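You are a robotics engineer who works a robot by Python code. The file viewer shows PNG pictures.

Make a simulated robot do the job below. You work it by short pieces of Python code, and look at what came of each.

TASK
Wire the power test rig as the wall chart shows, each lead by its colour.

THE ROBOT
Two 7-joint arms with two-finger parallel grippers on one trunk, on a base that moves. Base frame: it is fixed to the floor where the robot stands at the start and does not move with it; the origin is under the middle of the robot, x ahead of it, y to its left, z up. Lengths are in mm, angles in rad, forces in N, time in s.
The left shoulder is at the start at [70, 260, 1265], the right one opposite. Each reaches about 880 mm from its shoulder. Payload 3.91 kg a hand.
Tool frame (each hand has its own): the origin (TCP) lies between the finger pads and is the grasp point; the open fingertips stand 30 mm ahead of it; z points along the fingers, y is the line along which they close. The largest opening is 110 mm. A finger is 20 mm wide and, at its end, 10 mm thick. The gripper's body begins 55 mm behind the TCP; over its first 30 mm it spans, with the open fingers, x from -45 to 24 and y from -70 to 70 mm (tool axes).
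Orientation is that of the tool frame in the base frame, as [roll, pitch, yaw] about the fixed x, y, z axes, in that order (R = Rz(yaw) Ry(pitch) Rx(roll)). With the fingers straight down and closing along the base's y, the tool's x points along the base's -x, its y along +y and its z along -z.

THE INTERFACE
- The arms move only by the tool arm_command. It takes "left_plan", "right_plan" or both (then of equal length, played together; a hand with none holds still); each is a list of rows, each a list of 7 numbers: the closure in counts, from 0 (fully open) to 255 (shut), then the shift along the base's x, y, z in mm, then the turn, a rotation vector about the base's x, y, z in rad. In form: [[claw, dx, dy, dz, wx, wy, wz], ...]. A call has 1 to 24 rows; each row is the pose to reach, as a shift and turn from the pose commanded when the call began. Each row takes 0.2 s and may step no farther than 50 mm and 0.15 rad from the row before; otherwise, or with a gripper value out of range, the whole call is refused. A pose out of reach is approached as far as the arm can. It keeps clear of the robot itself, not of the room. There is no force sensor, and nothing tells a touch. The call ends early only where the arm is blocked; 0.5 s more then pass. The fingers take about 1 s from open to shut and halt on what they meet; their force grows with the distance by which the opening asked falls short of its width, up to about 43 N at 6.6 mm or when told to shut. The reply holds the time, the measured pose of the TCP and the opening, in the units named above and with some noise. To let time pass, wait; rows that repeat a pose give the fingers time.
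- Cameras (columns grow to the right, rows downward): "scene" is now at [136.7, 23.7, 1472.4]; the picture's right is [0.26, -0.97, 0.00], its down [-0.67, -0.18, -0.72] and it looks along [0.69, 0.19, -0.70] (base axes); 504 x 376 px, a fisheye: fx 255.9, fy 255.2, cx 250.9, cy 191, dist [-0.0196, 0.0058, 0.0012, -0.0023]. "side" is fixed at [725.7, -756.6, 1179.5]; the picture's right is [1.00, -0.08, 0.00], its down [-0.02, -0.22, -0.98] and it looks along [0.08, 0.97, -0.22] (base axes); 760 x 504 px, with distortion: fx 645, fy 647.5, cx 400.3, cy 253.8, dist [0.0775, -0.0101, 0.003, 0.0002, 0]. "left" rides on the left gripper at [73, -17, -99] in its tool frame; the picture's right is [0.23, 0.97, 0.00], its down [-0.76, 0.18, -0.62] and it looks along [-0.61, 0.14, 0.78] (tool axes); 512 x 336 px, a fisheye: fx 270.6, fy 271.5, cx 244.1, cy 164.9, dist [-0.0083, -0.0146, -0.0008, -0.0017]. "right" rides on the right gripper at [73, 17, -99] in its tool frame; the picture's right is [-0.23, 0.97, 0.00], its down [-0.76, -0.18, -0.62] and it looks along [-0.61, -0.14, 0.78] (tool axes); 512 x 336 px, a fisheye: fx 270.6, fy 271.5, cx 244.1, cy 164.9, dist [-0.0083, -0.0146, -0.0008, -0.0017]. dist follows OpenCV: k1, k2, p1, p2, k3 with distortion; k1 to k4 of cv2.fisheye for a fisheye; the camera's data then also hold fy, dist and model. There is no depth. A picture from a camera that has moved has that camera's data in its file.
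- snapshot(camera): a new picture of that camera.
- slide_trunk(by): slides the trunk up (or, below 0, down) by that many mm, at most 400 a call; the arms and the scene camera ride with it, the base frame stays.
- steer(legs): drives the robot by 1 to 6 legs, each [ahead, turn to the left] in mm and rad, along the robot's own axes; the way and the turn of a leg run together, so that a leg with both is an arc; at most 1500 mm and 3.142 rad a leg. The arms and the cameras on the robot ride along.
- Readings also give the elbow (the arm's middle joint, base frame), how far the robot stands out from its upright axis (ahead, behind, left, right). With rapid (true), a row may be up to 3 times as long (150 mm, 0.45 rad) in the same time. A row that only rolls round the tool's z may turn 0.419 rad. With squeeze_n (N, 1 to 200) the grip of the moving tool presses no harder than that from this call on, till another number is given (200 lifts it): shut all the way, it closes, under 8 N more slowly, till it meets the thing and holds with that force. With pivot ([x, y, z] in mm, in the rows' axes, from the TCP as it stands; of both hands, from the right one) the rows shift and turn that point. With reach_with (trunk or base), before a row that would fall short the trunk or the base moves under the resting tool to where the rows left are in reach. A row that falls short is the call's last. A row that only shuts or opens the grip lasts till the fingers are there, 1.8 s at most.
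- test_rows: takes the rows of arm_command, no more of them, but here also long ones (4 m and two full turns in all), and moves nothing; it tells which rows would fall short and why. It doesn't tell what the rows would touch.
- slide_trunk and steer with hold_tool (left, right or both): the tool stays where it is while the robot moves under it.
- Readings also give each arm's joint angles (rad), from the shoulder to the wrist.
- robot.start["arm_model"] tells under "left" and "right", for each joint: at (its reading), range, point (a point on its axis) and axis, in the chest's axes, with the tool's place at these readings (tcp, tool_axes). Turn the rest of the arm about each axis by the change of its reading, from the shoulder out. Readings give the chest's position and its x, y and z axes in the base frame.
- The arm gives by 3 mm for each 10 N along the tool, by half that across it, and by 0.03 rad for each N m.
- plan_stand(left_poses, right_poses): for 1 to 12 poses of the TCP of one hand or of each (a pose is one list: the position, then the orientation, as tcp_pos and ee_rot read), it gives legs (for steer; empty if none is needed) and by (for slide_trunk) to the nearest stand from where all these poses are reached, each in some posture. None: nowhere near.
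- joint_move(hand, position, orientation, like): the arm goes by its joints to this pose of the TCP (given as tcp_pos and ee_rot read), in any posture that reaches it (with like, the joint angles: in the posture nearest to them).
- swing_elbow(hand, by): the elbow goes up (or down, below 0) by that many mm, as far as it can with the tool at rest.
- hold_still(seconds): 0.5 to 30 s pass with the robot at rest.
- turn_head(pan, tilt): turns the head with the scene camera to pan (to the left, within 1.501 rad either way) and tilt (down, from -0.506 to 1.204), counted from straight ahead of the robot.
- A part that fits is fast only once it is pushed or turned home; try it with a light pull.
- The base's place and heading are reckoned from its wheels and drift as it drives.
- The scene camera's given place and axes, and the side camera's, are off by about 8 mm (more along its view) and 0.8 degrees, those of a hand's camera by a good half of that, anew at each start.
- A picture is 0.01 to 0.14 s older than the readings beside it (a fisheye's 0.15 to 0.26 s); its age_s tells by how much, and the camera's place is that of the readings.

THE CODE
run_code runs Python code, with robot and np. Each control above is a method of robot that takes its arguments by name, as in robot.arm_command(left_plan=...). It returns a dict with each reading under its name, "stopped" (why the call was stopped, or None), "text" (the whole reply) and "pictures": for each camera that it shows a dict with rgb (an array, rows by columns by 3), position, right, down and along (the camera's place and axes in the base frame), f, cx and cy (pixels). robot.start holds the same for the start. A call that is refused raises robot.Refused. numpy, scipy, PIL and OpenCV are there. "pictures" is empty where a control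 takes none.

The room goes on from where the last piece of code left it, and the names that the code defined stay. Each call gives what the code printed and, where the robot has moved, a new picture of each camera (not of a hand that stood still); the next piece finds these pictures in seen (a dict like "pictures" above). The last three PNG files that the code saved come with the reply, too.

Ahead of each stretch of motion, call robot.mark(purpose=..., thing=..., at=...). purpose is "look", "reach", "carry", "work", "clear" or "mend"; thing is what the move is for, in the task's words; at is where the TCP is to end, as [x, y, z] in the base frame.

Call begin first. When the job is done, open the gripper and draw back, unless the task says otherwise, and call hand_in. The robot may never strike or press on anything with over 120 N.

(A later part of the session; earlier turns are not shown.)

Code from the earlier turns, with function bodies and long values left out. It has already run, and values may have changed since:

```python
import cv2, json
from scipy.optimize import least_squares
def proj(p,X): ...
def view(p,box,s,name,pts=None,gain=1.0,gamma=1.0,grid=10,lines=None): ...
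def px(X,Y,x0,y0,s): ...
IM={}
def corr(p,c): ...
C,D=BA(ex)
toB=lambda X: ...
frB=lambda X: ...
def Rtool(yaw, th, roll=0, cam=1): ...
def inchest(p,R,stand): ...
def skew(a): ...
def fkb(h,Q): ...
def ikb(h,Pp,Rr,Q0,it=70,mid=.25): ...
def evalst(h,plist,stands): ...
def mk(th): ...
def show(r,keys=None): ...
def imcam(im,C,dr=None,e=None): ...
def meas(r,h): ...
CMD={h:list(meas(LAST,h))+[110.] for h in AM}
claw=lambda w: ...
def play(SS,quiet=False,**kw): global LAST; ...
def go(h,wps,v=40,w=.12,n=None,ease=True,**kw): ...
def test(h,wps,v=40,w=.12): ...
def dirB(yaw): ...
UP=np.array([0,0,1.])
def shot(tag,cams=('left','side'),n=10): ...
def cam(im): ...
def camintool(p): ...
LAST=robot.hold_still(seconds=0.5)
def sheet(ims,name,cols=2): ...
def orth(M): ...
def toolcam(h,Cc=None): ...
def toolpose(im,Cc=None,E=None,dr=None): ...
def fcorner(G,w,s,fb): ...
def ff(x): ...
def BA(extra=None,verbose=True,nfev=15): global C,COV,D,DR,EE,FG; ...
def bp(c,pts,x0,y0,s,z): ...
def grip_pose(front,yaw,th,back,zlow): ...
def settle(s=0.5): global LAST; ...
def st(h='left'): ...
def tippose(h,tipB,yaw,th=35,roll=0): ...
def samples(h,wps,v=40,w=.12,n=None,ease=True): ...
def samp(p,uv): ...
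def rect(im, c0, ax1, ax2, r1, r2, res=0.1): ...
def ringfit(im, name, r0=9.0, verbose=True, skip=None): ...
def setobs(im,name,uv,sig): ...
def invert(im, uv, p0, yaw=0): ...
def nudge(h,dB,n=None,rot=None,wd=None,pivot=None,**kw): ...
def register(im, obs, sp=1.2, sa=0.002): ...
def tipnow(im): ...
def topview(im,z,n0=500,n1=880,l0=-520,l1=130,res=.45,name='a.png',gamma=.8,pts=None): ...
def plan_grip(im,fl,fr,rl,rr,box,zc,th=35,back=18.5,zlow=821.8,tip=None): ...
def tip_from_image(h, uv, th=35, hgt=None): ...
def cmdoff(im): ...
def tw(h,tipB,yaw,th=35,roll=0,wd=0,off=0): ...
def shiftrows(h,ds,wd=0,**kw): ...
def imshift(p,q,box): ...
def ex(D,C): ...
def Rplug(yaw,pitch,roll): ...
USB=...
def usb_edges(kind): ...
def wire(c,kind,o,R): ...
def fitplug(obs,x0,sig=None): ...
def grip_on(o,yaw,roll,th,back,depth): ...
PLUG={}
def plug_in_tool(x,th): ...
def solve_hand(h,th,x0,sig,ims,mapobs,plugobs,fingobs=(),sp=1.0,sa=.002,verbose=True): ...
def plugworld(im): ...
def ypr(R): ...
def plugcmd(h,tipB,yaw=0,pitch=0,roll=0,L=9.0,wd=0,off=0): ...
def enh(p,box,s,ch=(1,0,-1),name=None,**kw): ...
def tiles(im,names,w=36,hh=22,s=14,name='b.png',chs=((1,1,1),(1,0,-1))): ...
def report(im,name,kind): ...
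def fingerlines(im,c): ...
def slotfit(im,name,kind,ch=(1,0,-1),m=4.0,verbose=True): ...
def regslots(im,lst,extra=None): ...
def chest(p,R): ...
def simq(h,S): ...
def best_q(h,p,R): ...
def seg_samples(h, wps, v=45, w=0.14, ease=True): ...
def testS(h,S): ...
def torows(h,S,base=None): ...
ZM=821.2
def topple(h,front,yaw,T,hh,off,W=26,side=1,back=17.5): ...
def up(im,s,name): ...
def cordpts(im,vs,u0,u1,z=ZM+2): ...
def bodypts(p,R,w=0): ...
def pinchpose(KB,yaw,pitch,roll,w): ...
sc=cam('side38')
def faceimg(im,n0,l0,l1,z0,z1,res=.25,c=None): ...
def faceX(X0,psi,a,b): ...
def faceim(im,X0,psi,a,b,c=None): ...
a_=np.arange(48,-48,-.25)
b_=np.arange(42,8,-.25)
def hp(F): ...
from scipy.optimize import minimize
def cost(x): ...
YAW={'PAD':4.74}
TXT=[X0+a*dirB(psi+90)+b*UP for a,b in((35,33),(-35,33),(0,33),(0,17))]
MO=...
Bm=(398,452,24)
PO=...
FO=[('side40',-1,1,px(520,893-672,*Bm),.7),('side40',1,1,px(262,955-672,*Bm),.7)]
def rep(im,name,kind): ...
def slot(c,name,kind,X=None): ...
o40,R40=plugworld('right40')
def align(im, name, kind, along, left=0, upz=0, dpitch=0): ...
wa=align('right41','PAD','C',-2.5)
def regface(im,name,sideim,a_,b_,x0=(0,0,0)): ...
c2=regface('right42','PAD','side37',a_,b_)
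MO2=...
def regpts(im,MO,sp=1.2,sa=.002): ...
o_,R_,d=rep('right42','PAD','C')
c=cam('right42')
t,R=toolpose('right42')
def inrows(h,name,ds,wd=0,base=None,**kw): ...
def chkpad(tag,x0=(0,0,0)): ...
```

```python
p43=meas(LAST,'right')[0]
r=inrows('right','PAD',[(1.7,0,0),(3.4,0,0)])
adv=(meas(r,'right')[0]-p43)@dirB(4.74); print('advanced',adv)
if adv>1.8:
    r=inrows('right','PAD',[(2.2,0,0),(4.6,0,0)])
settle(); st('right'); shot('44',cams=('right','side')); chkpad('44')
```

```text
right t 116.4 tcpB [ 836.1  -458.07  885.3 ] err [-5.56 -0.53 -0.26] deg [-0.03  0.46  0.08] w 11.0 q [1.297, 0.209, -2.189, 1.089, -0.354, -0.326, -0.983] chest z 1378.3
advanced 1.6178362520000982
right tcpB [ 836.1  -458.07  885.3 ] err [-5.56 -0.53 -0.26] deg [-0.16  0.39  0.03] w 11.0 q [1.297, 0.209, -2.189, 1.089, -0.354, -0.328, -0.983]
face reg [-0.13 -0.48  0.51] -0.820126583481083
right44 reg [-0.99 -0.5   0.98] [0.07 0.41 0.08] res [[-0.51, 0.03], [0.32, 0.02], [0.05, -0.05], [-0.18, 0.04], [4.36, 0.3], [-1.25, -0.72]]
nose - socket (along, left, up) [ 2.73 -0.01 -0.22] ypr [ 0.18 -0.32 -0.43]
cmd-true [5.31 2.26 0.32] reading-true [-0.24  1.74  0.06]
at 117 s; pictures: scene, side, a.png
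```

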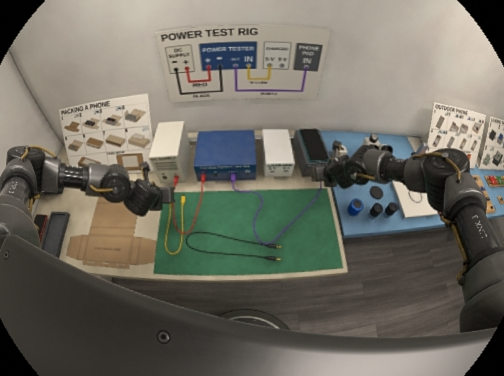

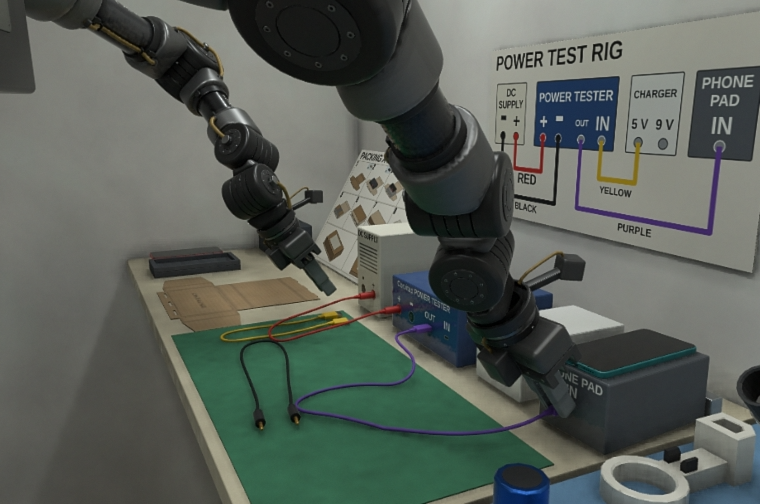

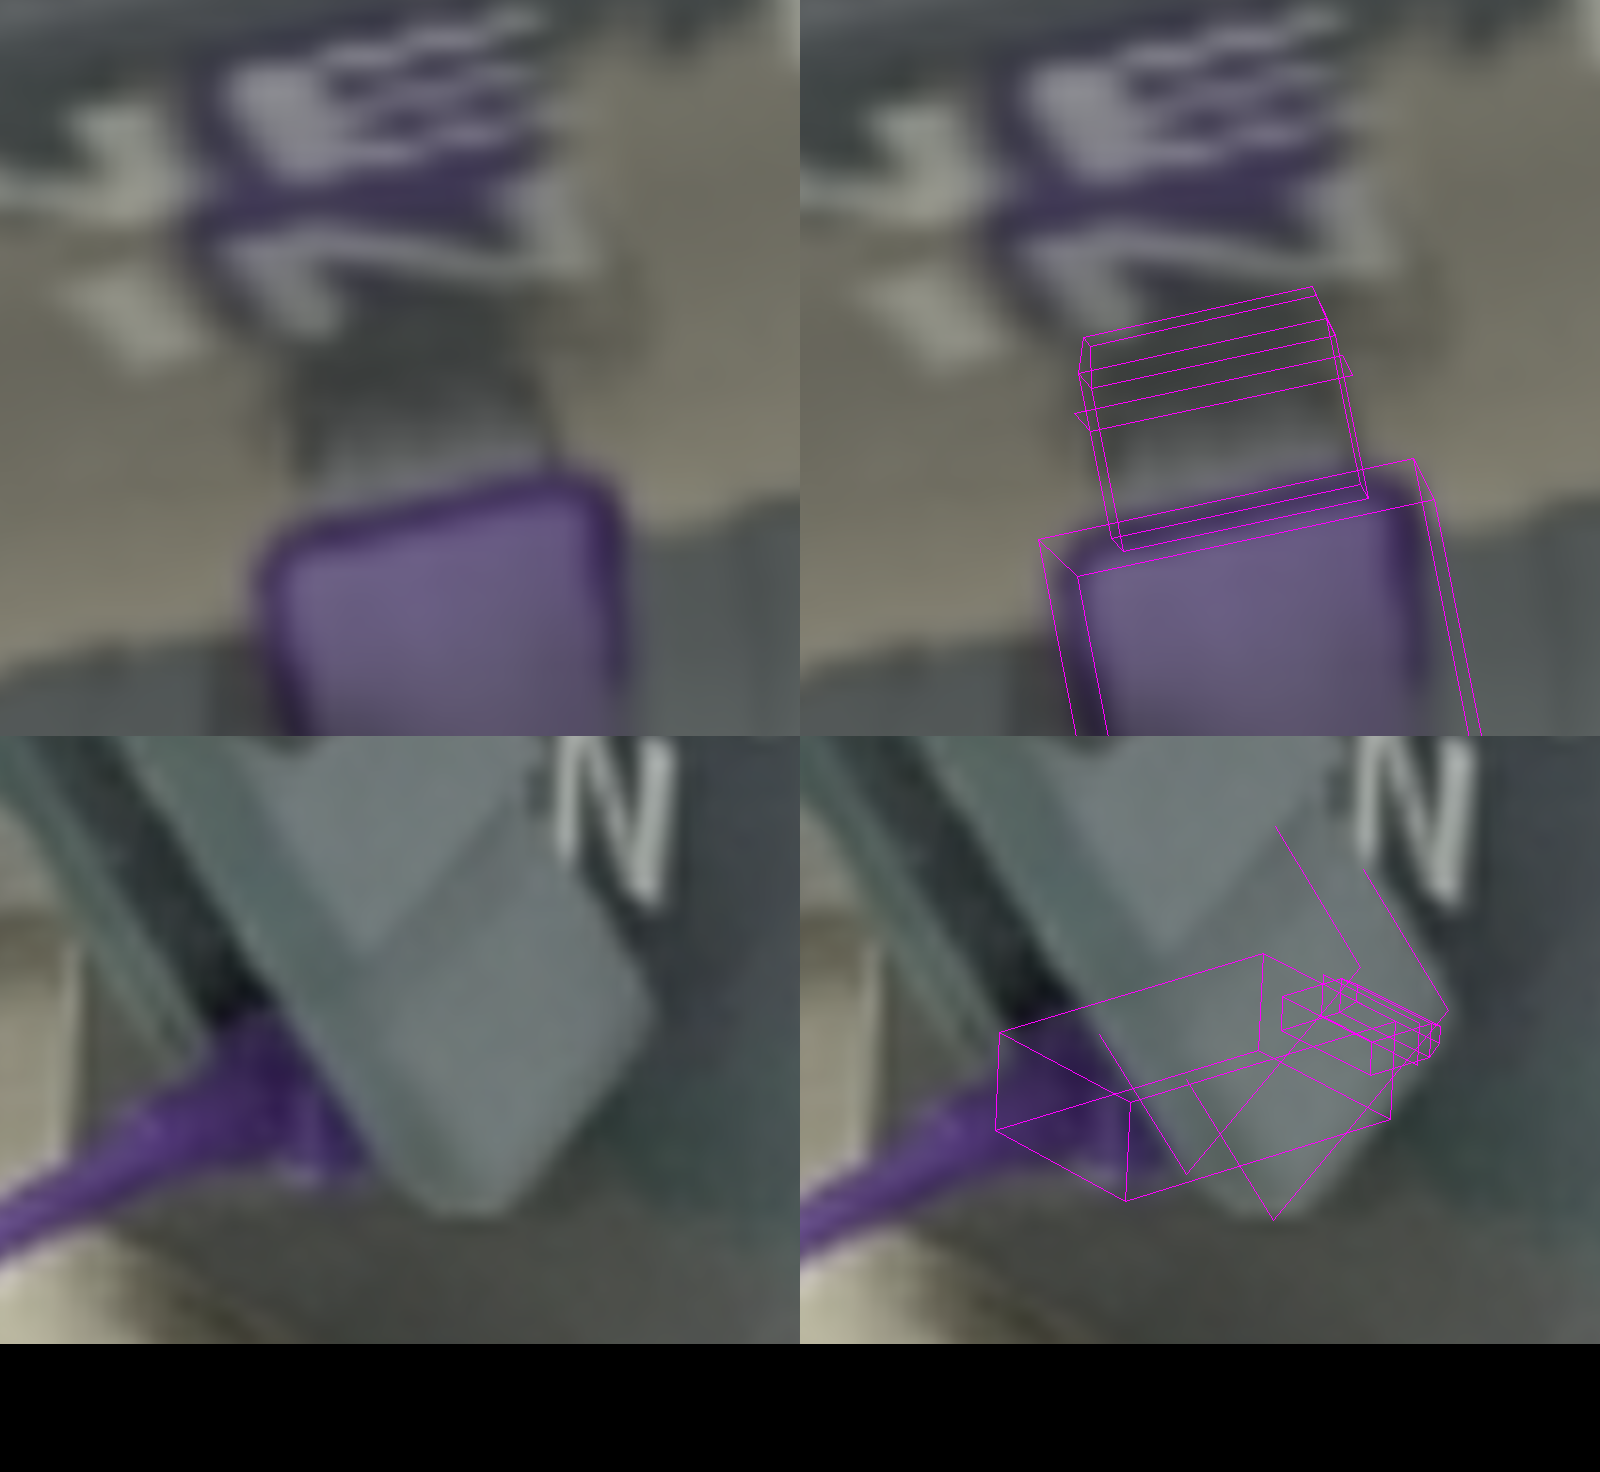

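```python
r=inrows('right','PAD',[(1.6,0,0),(3.3,0,0),(5.0,0,0)])
settle(); st('right'); shot('45',cams=('right','side'))
def chkpad(tag,x0=(0,0,0)):
    im='right'+tag
    c2=regface(im,'PAD','side37',a_,b_,x0); EE[im]=np.zeros(6)
    regpts(im,[(im,X,proj(c2,X)[0],.25) for X in TXT])
    o_,R_,d=rep(im,'PAD','C'); c=cam(im); t,R=toolpose(im); print('cmd-true',toB(CMD['right'][0]-t),'reading-true',toB(IM[im][1]['tcp'][0]-t))
    sheet([view(IM[im][1],(214,70,264,116),16,None,grid=0,gamma=.8),view(IM[im][1],(214,70,264,116),16,None,grid=0,gamma=.8,lines=wire(c,'C',o_,R_)+slot(c,'PAD','C')),view(IM['side'+tag][1],(540,388,590,426),16,None,grid=0,gain=1.6,gamma=.8),view(IM['side'+tag][1],(540,388,590,426),16,None,grid=0,gain=1.6,gamma=.8,lines=wire(sc,'C',o_,R_)+slot(sc,'PAD','C')+fingerlines(im,sc))],'a.png')
chkpad('45')
def shiftof(a,b,box):
    x0,y0,x1,y1=box; A=IM[a][1]['rgbf'].mean(2).astype(np.float32); B=IM[b][1]['rgbf'].mean(2).astype(np.float32)
    W=np.array([[1,0,x0],[0,1,y0]],np.float32); cc,W=cv2.findTransformECC(A[y0:y1,x0:x1],B,W,cv2.MOTION_TRANSLATION,(3,100,1e-6),None,3); return W[:,2]-[x0,y0],round(cc,3)
print('pad shift px',shiftof('side37','side45',(585,335,715,455)))
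```

```text
right t 117.8 tcpB [ 839.72 -458.47  887.9 ] err [-6.92 -1.34  2.34] deg [-0.2   0.79  0.03] w 11.0 q [1.295, 0.199, -2.185, 1.063, -0.361, -0.305, -0.986] chest z 1378.5
right tcpB [ 839.72 -458.47  887.9 ] err [-6.92 -1.34  2.34] deg [-0.2   0.79  0.03] w 11.0 q [1.295, 0.197, -2.185, 1.061, -0.363, -0.305, -0.984]
face reg [0.4  0.46 0.78] -0.7630111919362462
right45 reg [0.38 0.44 0.75] [-0.01  0.01  0.  ] res [[0.02, -0.0], [-0.02, 0.01], [0.01, 0.0], [-0.0, -0.0]]
nose - socket (along, left, up) [6.37 0.03 0.53] ypr [ 0.21 -0.6  -0.06]
cmd-true [ 6.52  2.51 -0.6 ] reading-true [-0.4   1.18  1.74]
pad shift px (array([ 0.01, -0.02]), 0.986)
at 118 s; pictures: scene, right, side, a.png
```

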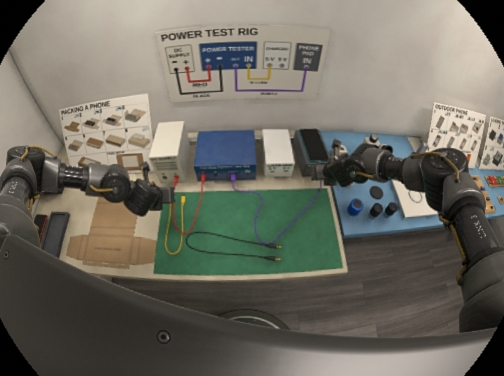

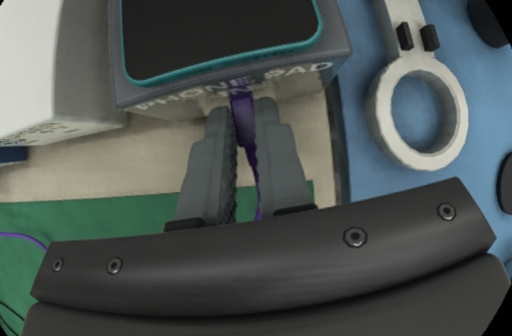

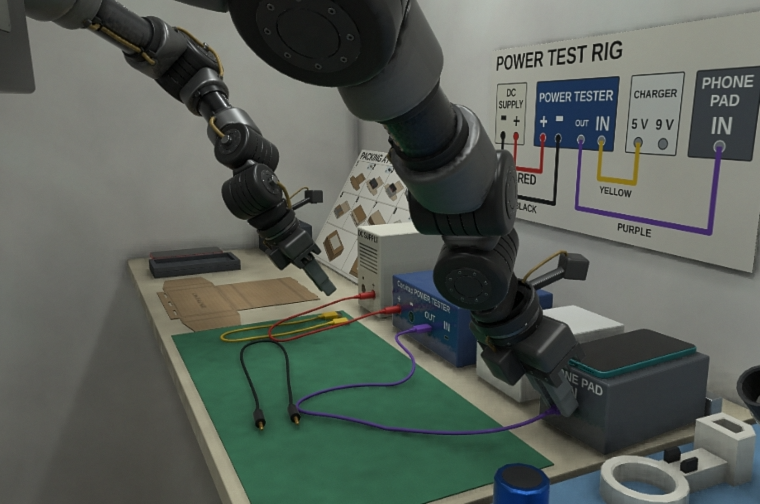

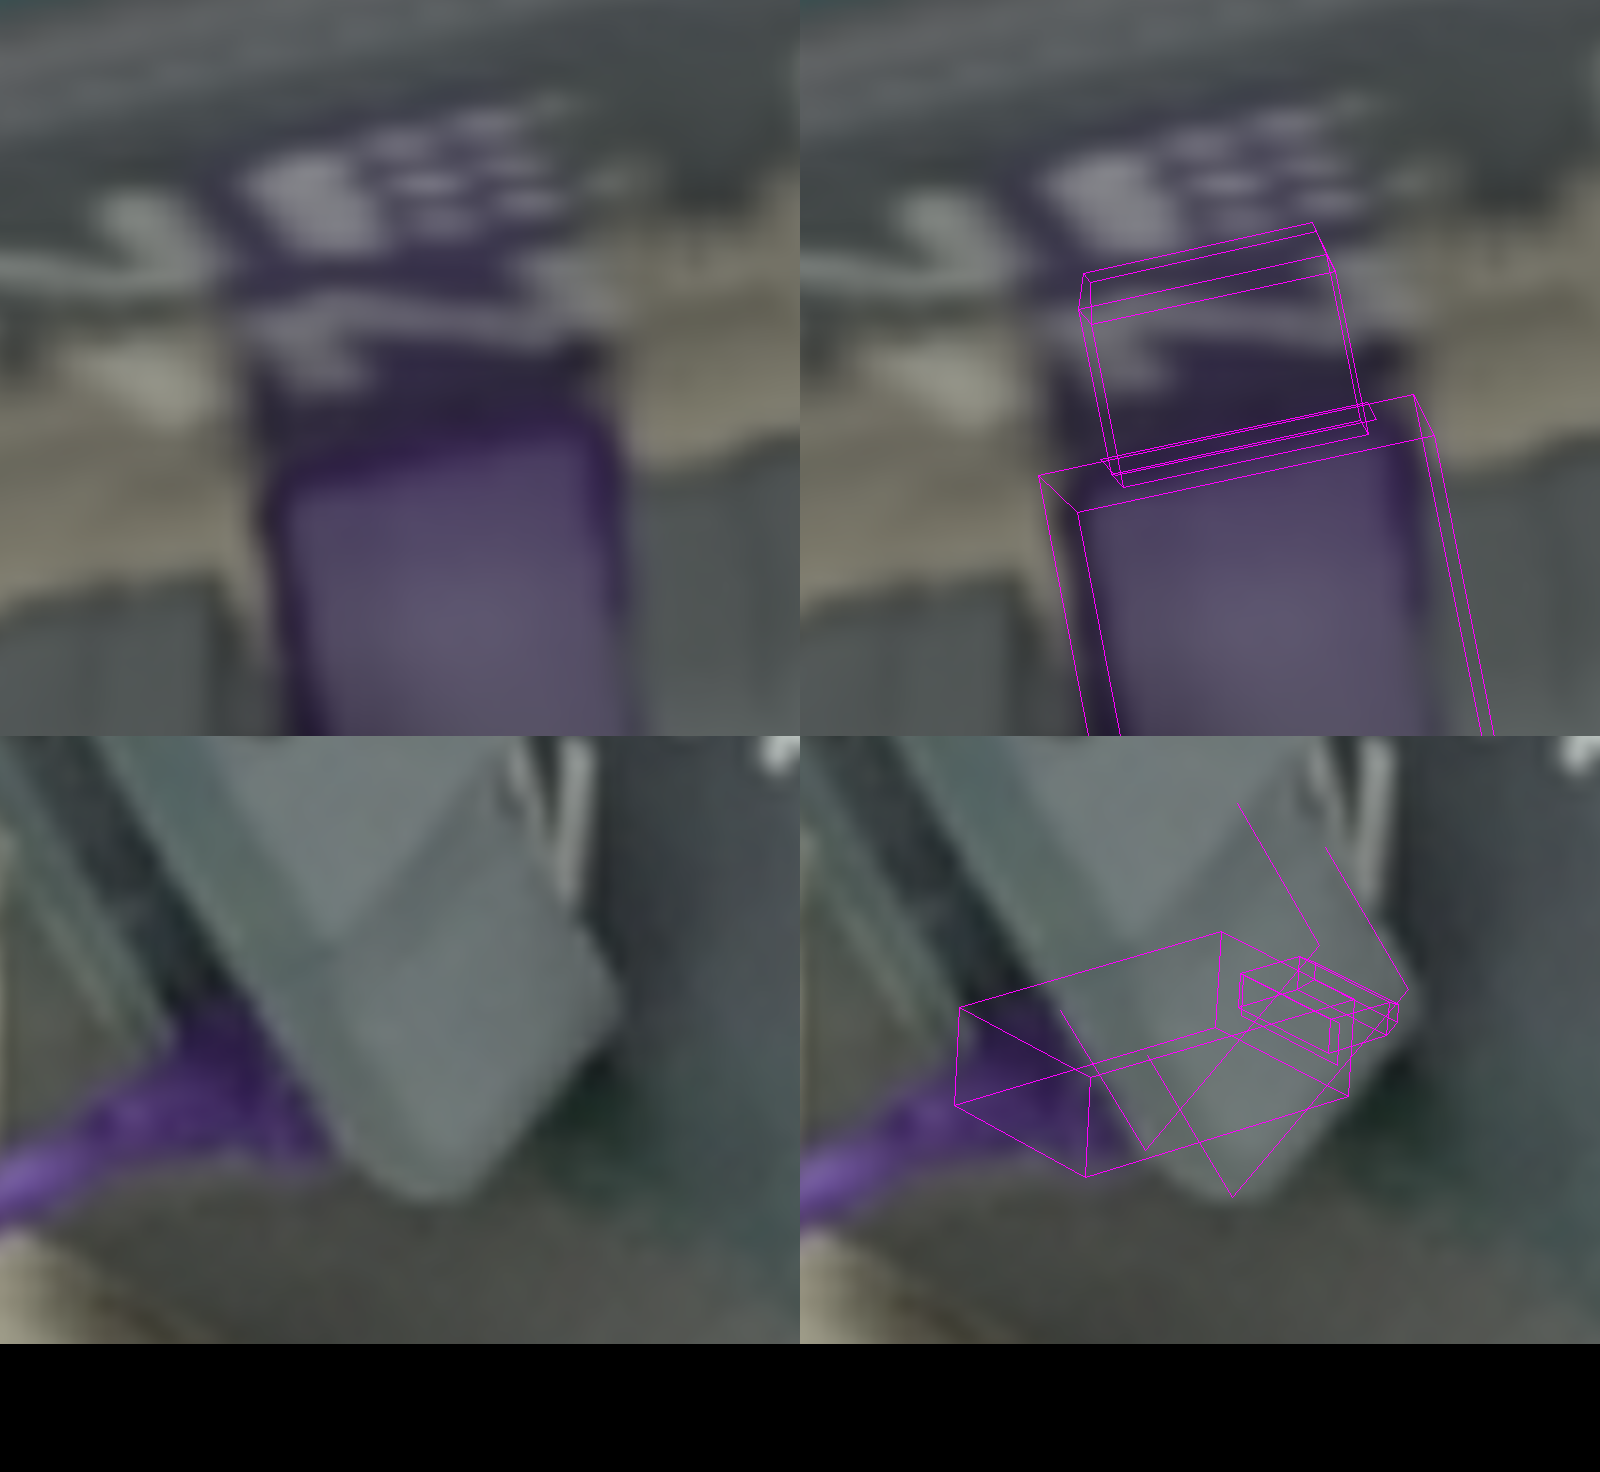

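```python
r=inrows('right','PAD',[(1.0,0,-.2),(2.0,0,-.4)])
shot('46',cams=('right','side')); chkpad('46')
print('finger shift px',shiftof('side45','side46',(545,385,575,420)),'pad',shiftof('side37','side46',(585,335,715,455)))
print('hand view shift',shiftof('right45','right46',(270,35,345,95)),shiftof('right45','right46',(120,70,205,120)))
```

```text
right t 119.0 tcpB [ 839.81 -458.5   887.9 ] err [-8.82 -1.54  2.74] deg [-0.24  0.79 -0.12] w 11.0 q [1.293, 0.195, -2.185, 1.054, -0.363, -0.3, -0.986] chest z 1378.1
face reg [0.34 0.52 0.8 ] -0.7628510294382446
right46 reg [0.33 0.51 0.76] [-0.01  0.01  0.  ] res [[0.02, -0.0], [-0.02, 0.01], [0.01, 0.01], [-0.0, -0.0]]
nose - socket (along, left, up) [6.35 0.02 0.5 ] ypr [ 0.23 -0.66 -0.05]
cmd-true [ 8.52  2.7  -1.01] reading-true [-0.31  1.16  1.73]
finger shift px (array([ 0.02, -0.01]), 0.997) pad (array([ 0.01, -0.03]), 0.986)
hand view shift (array([0.  , 0.01]), 0.999) (array([-0.02,  0.01]), 0.999)
at 119 s; pictures: scene, side, a.png
```

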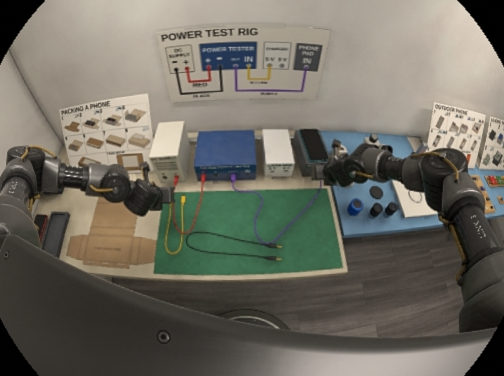

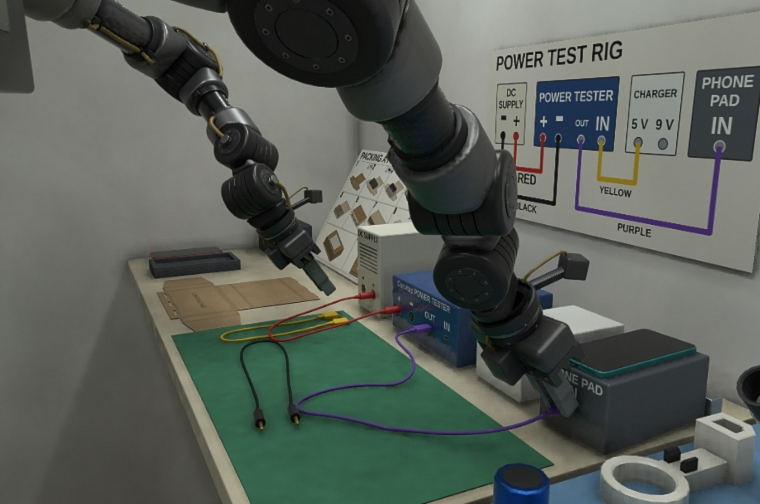

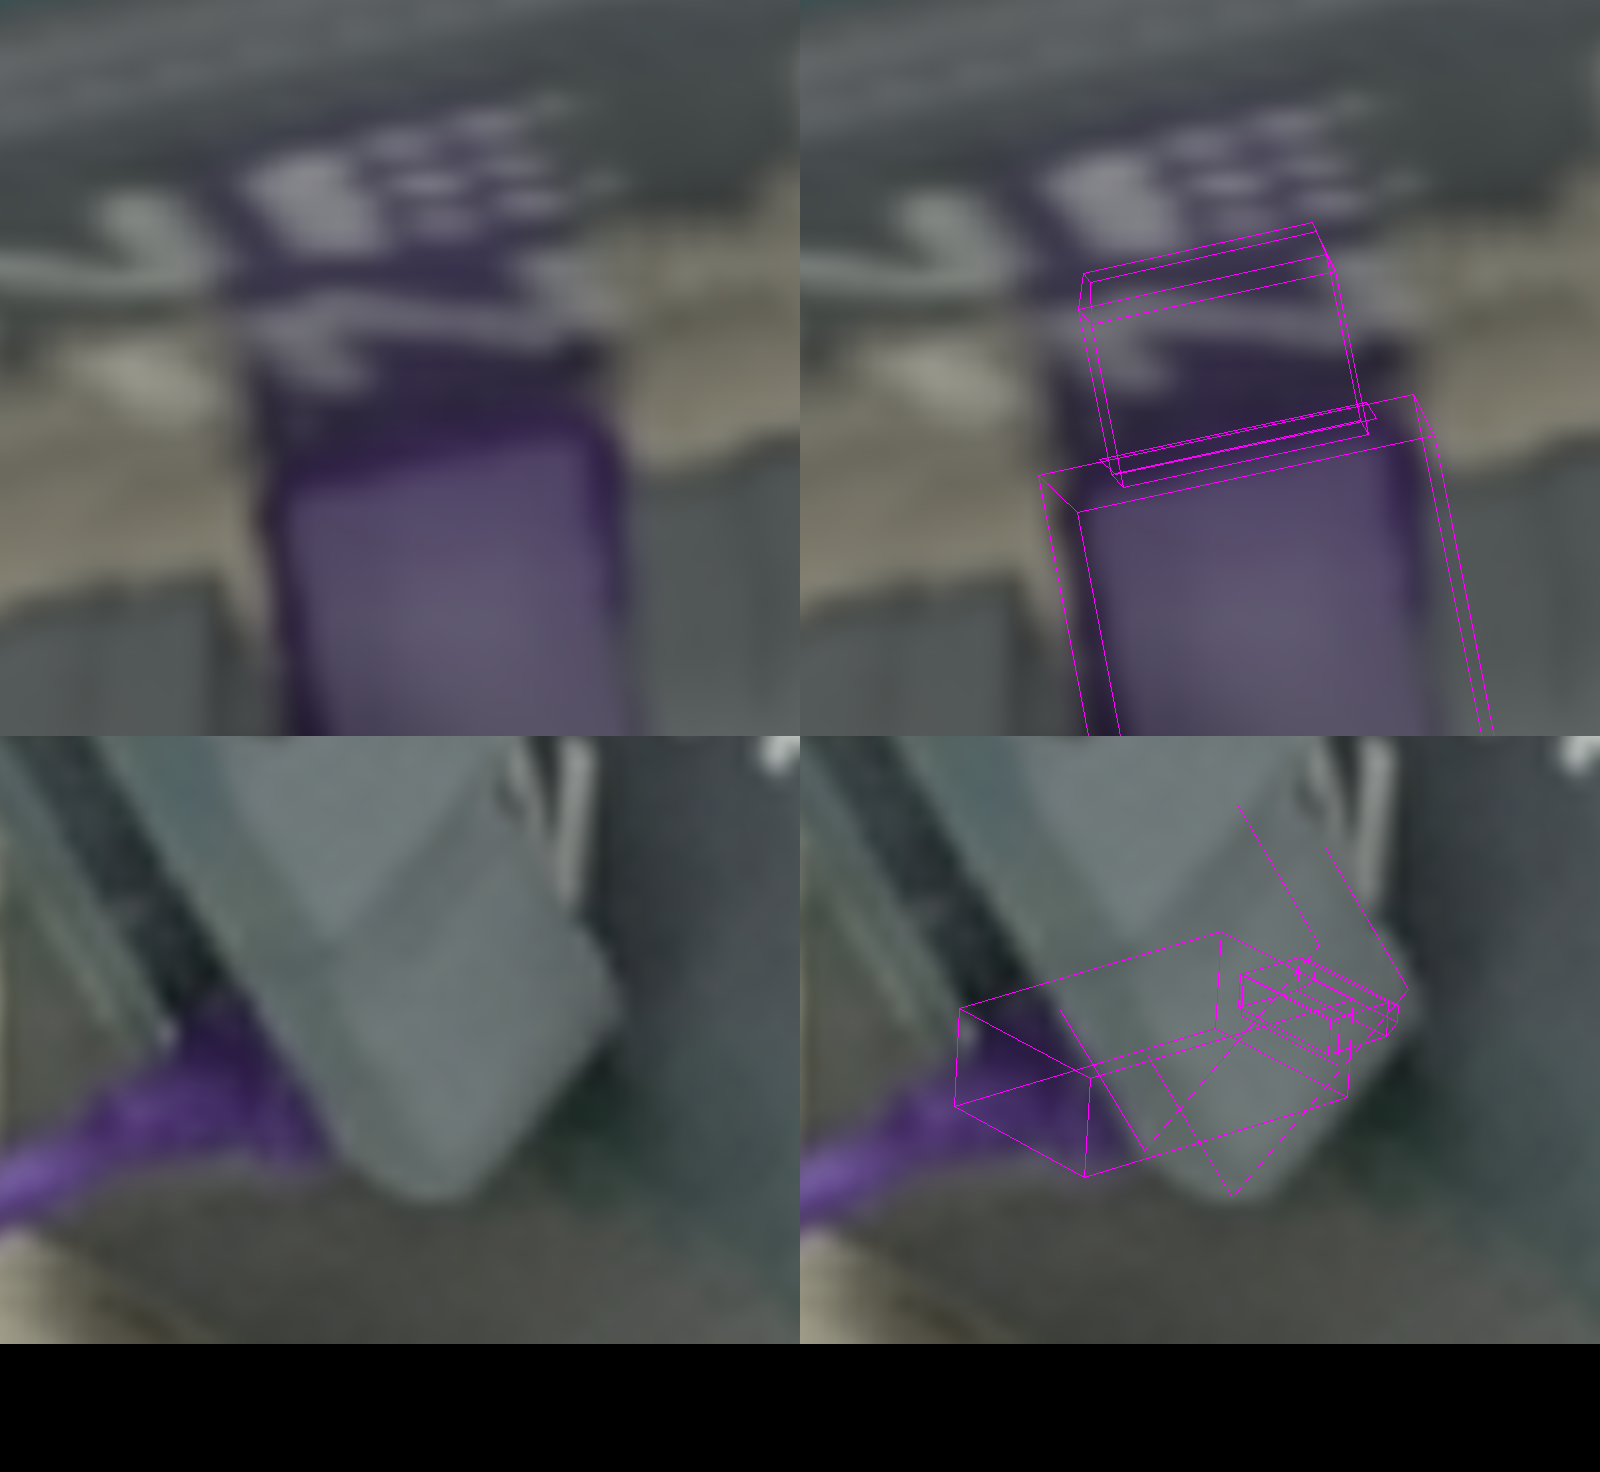

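```python
r=inrows('right','PAD',[(-4,0,.4),(-7.5,0,.9),(-9.2,0,1.1)])
settle(); st('right'); shot('47',cams=('right','side')); chkpad('47')
print('finger shift px',shiftof('side46','side47',(545,385,575,420)),'pad',shiftof('side37','side47',(585,335,715,455)))
print('hand view shift',shiftof('right46','right47',(270,35,345,95)),shiftof('right46','right47',(120,70,205,120)))
```

```text
right t 119.7 tcpB [ 839.5  -458.48  887.6 ] err [ 0.03 -0.76  1.34] deg [-0.    0.17  0.02] w 11.0 q [1.297, 0.209, -2.185, 1.086, -0.349, -0.328, -0.988] chest z 1377.0
right tcpB [ 839.5  -458.48  887.5 ] err [ 0.03 -0.76  1.24] deg [-0.04  0.06 -0.02] w 11.0 q [1.295, 0.209, -2.185, 1.084, -0.347, -0.328, -0.988]
face reg [0.52 0.38 0.5 ] -0.7889509792201934
right47 reg [0.49 0.37 0.48] [-0.01  0.01  0.  ] res [[0.01, 0.0], [-0.01, 0.01], [0.01, 0.0], [-0.0, -0.0]]
nose - socket (along, left, up) [6.46 0.11 0.44] ypr [0.28 0.07 0.2 ]
cmd-true [-0.43  2.02  0.61] reading-true [-0.4   1.26  1.84]
finger shift px (array([-0.16,  0.34]), 0.982) pad (array([ 0.02, -0.04]), 0.986)
hand view shift (array([-0.25, -1.09]), 0.99) (array([-0.42, -0.84]), 0.986)
at 120 s; pictures: scene, side, a.png
```

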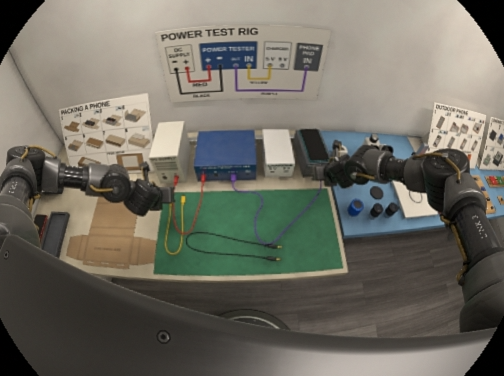

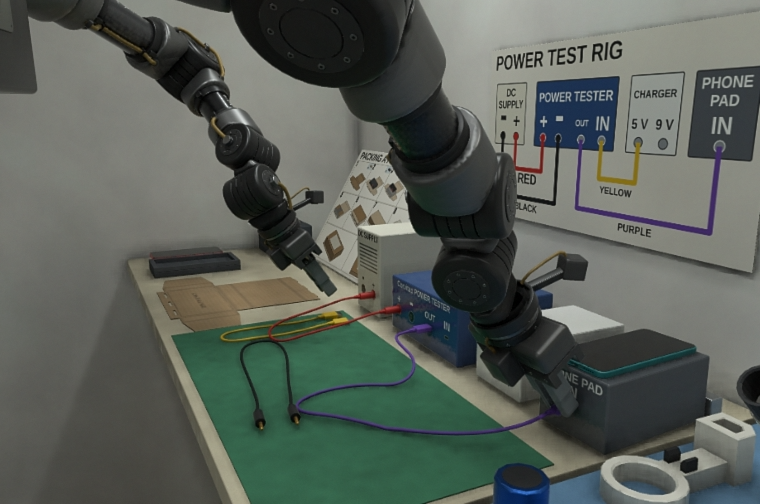

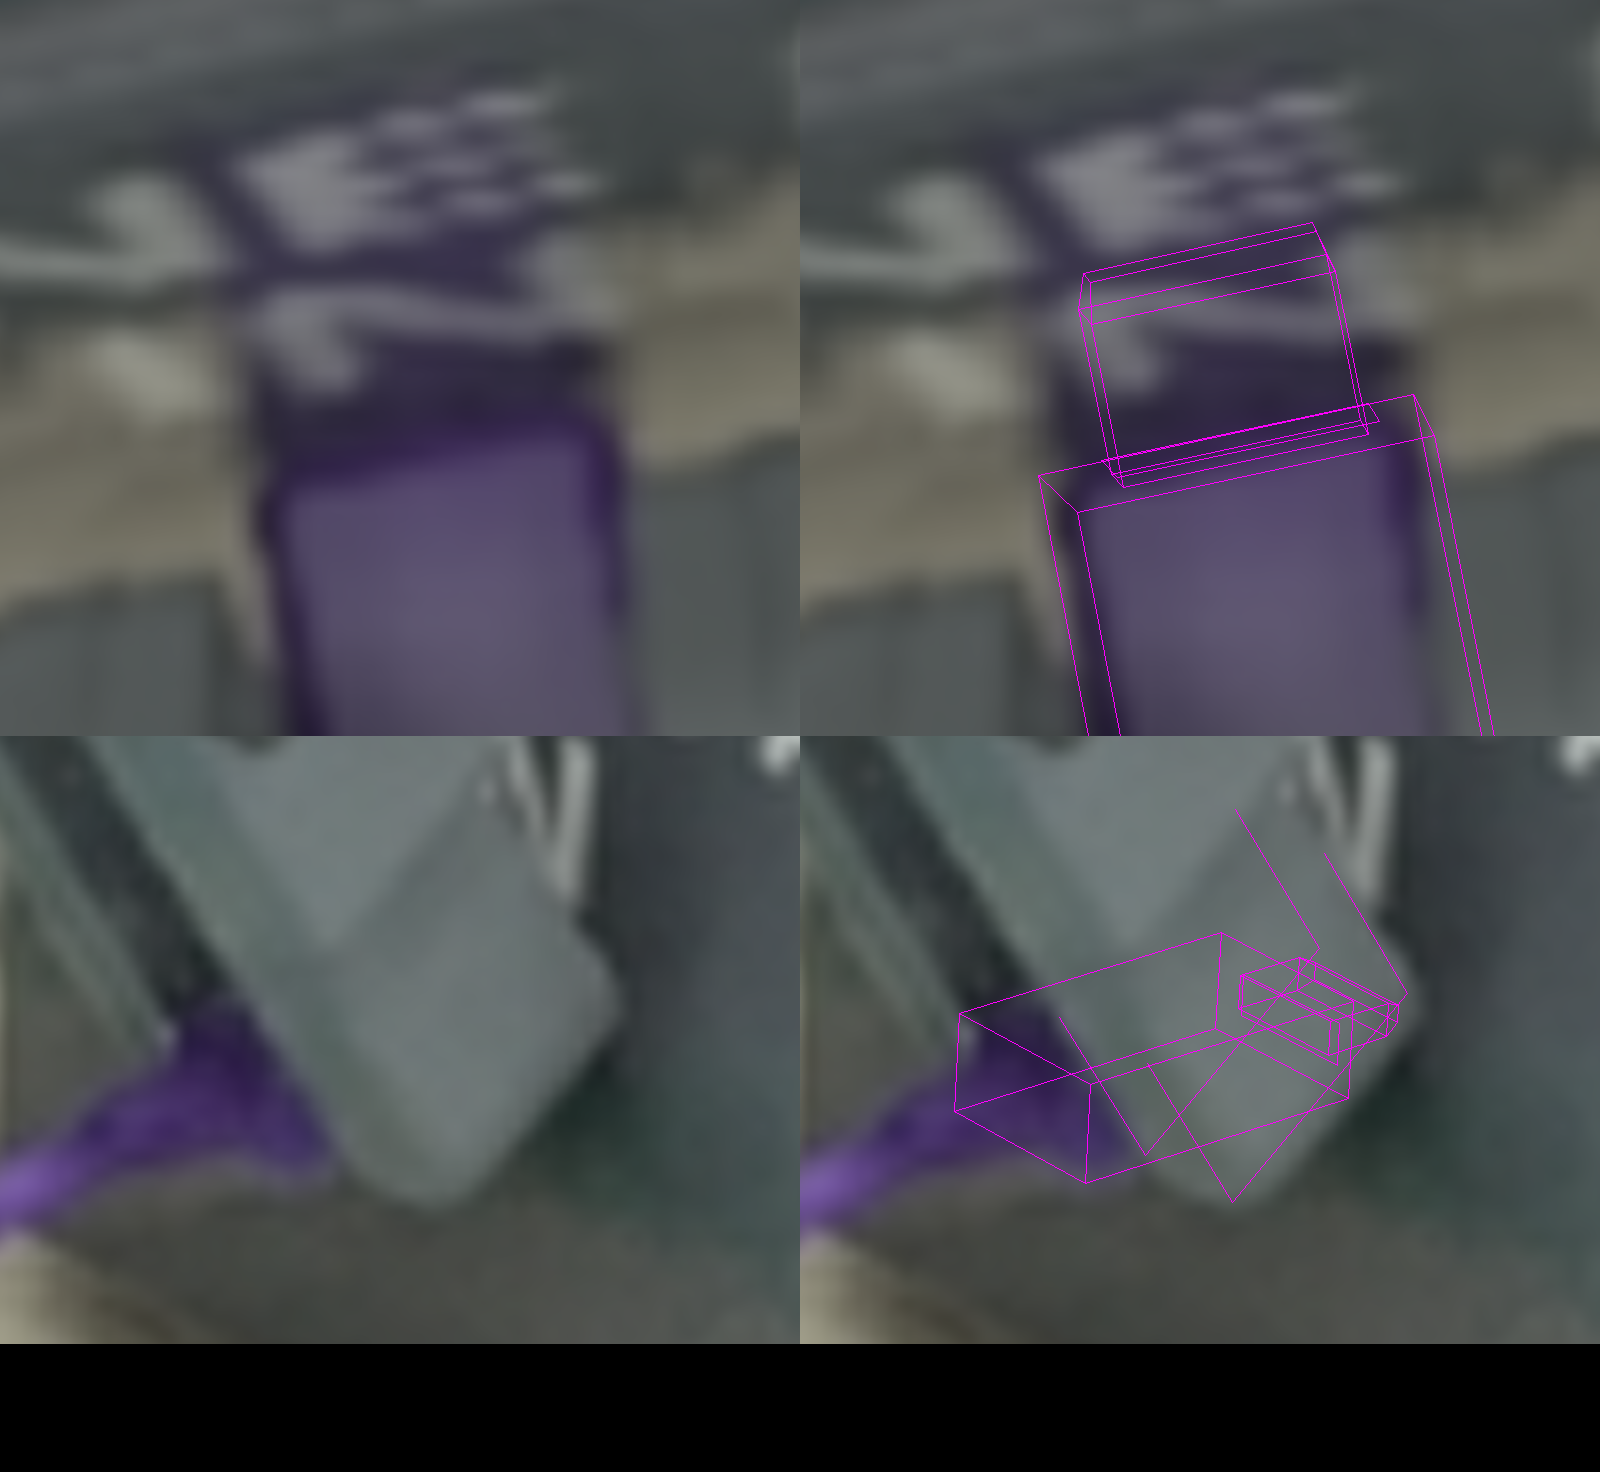

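```python
p,R,_=CMD['right']; p=p+1.0*dirB(4.74)
park=(frB([640,-490,1090]),Rtool(0,30),40)
print(robot.test_rows(right_plan=torows('right',[(p-35*R[:,2],R,25),park]))['text'])
robot.mark(purpose='clear',thing='purple lead, small plug',at=park[0].round(0).tolist())
play({'right':[(p,R,0),(p,R,25)]})
go('right',[(p-35*R[:,2],R,25),park],v=45)
shot('48',cams=('left','side','scene'))
view(IM['side48'][1],(535,385,595,430),16,'a.png',grid=0,gain=1.5,gamma=.8,lines=wire(sc,'C',D['PAD'],Rplug(4.74,0,0)))
view(IM['side48'][1],(535,385,595,430),16,'b.png',grid=0,gain=1.5,gamma=.8)
up('scene48',2.6,'c.png')
```

```text
every row is in reach
right t 120.9 tcpB [ 839.47 -459.34  886.  ] err [-0.99 -1.7  -0.26] deg [-0.03 -0.   -0.02] w 25.0 q [1.293, 0.209, -2.185, 1.084, -0.344, -0.328, -0.99] chest z 1377.0
right t 123.2 tcpB [ 640.16 -489.35 1089.1 ] err [ 0.16  0.65 -0.9 ] deg [-0.18  0.03  0.27] w 43.0 q [1.792, 0.574, -2.131, 2.236, -0.972, -0.621, -0.279] chest z 1377.8
at 123 s; pictures: scene, right, side, a.png, b.png, c.png
```

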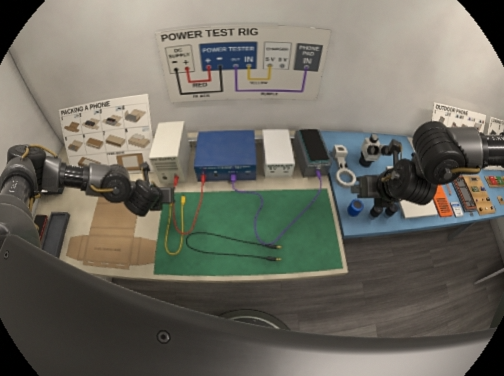

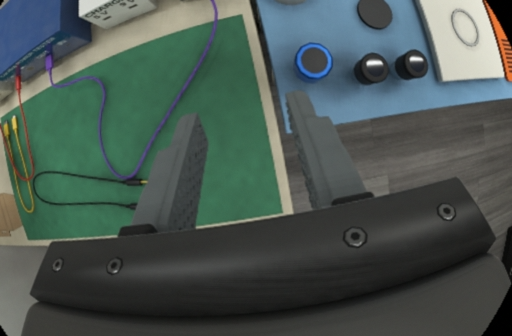

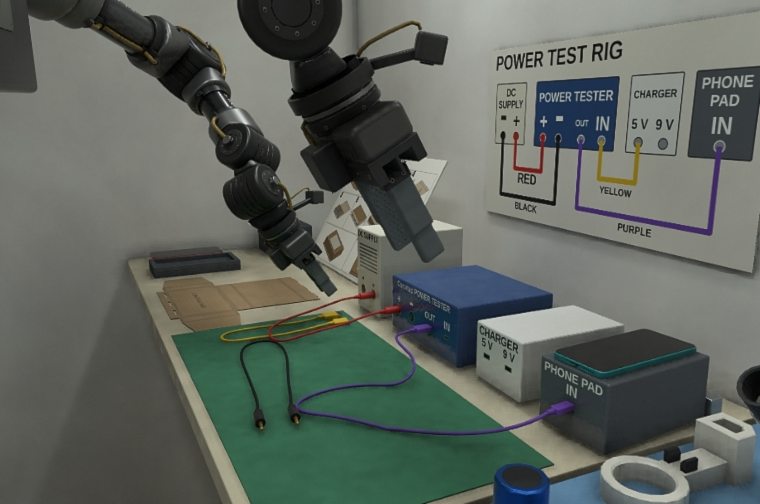

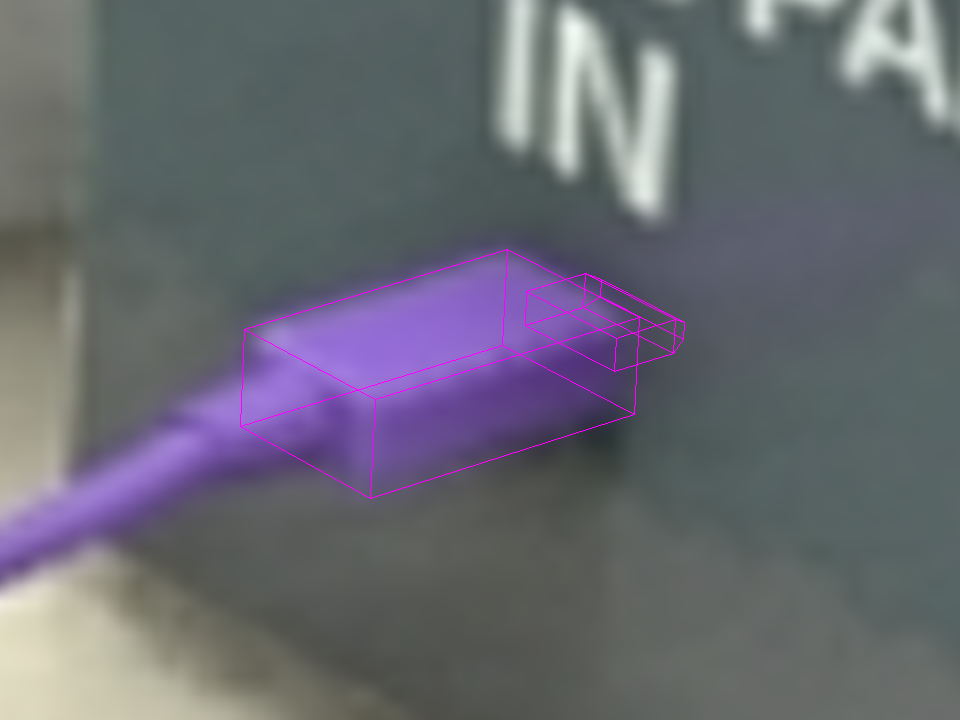

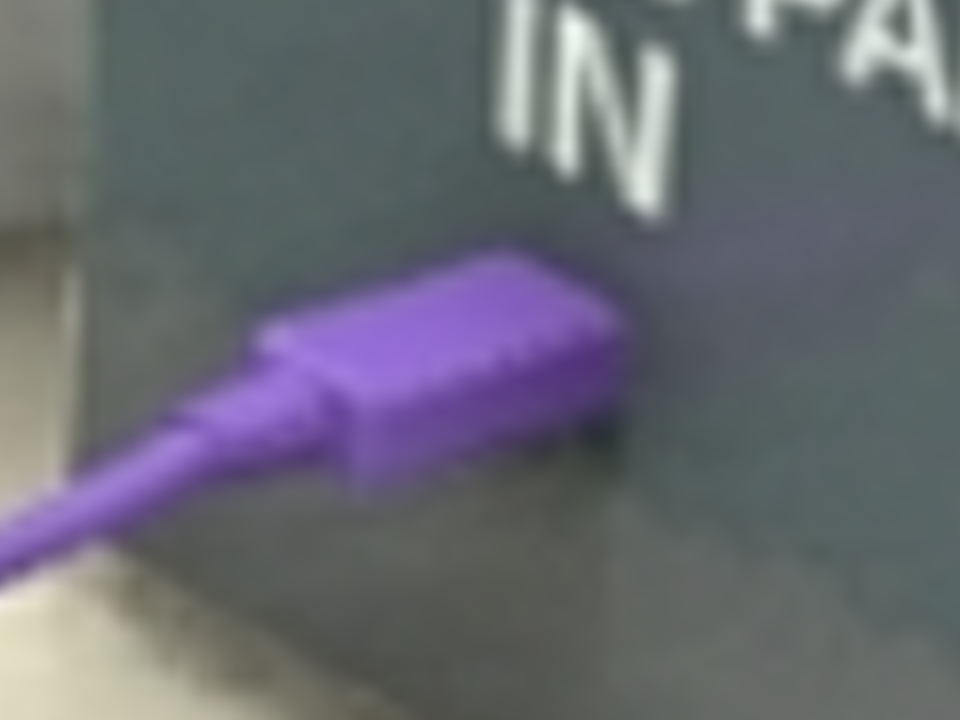

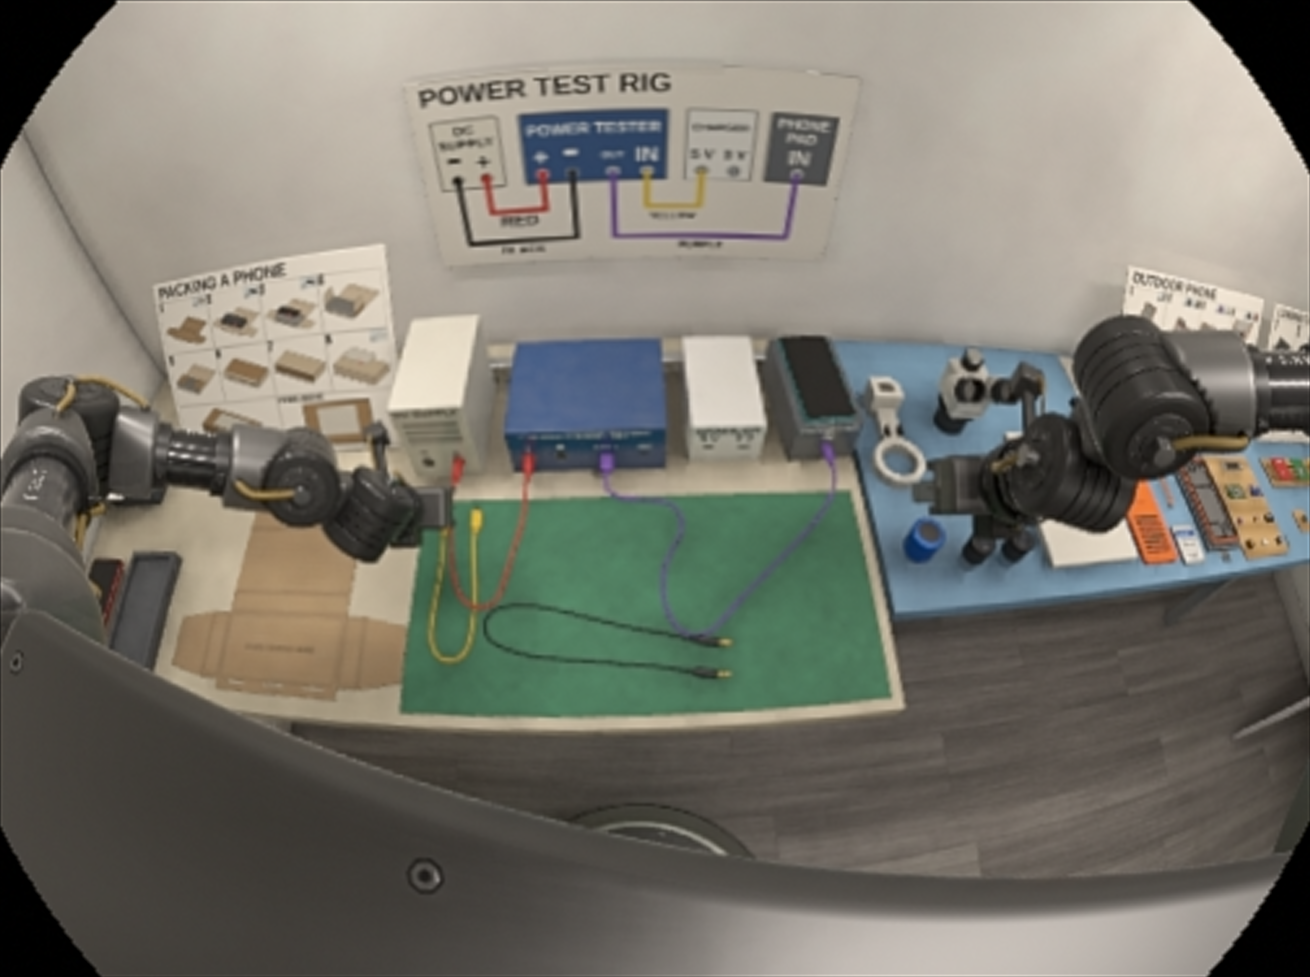

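```python
bl=(222,92,322,168); bs=(312,304,356,332)
sheet([view(IM['left48'][1],bl,11,None,grid=0,gamma=.9),view(IM['side48'][1],bs,25,None,grid=0,gamma=.9)],'a.png',1)
view(IM['side48'][1],(210,270,440,380),6,'b.png',grid=0,gamma=.8)
```

```text
at 123 s; pictures: a.png, b.png
```

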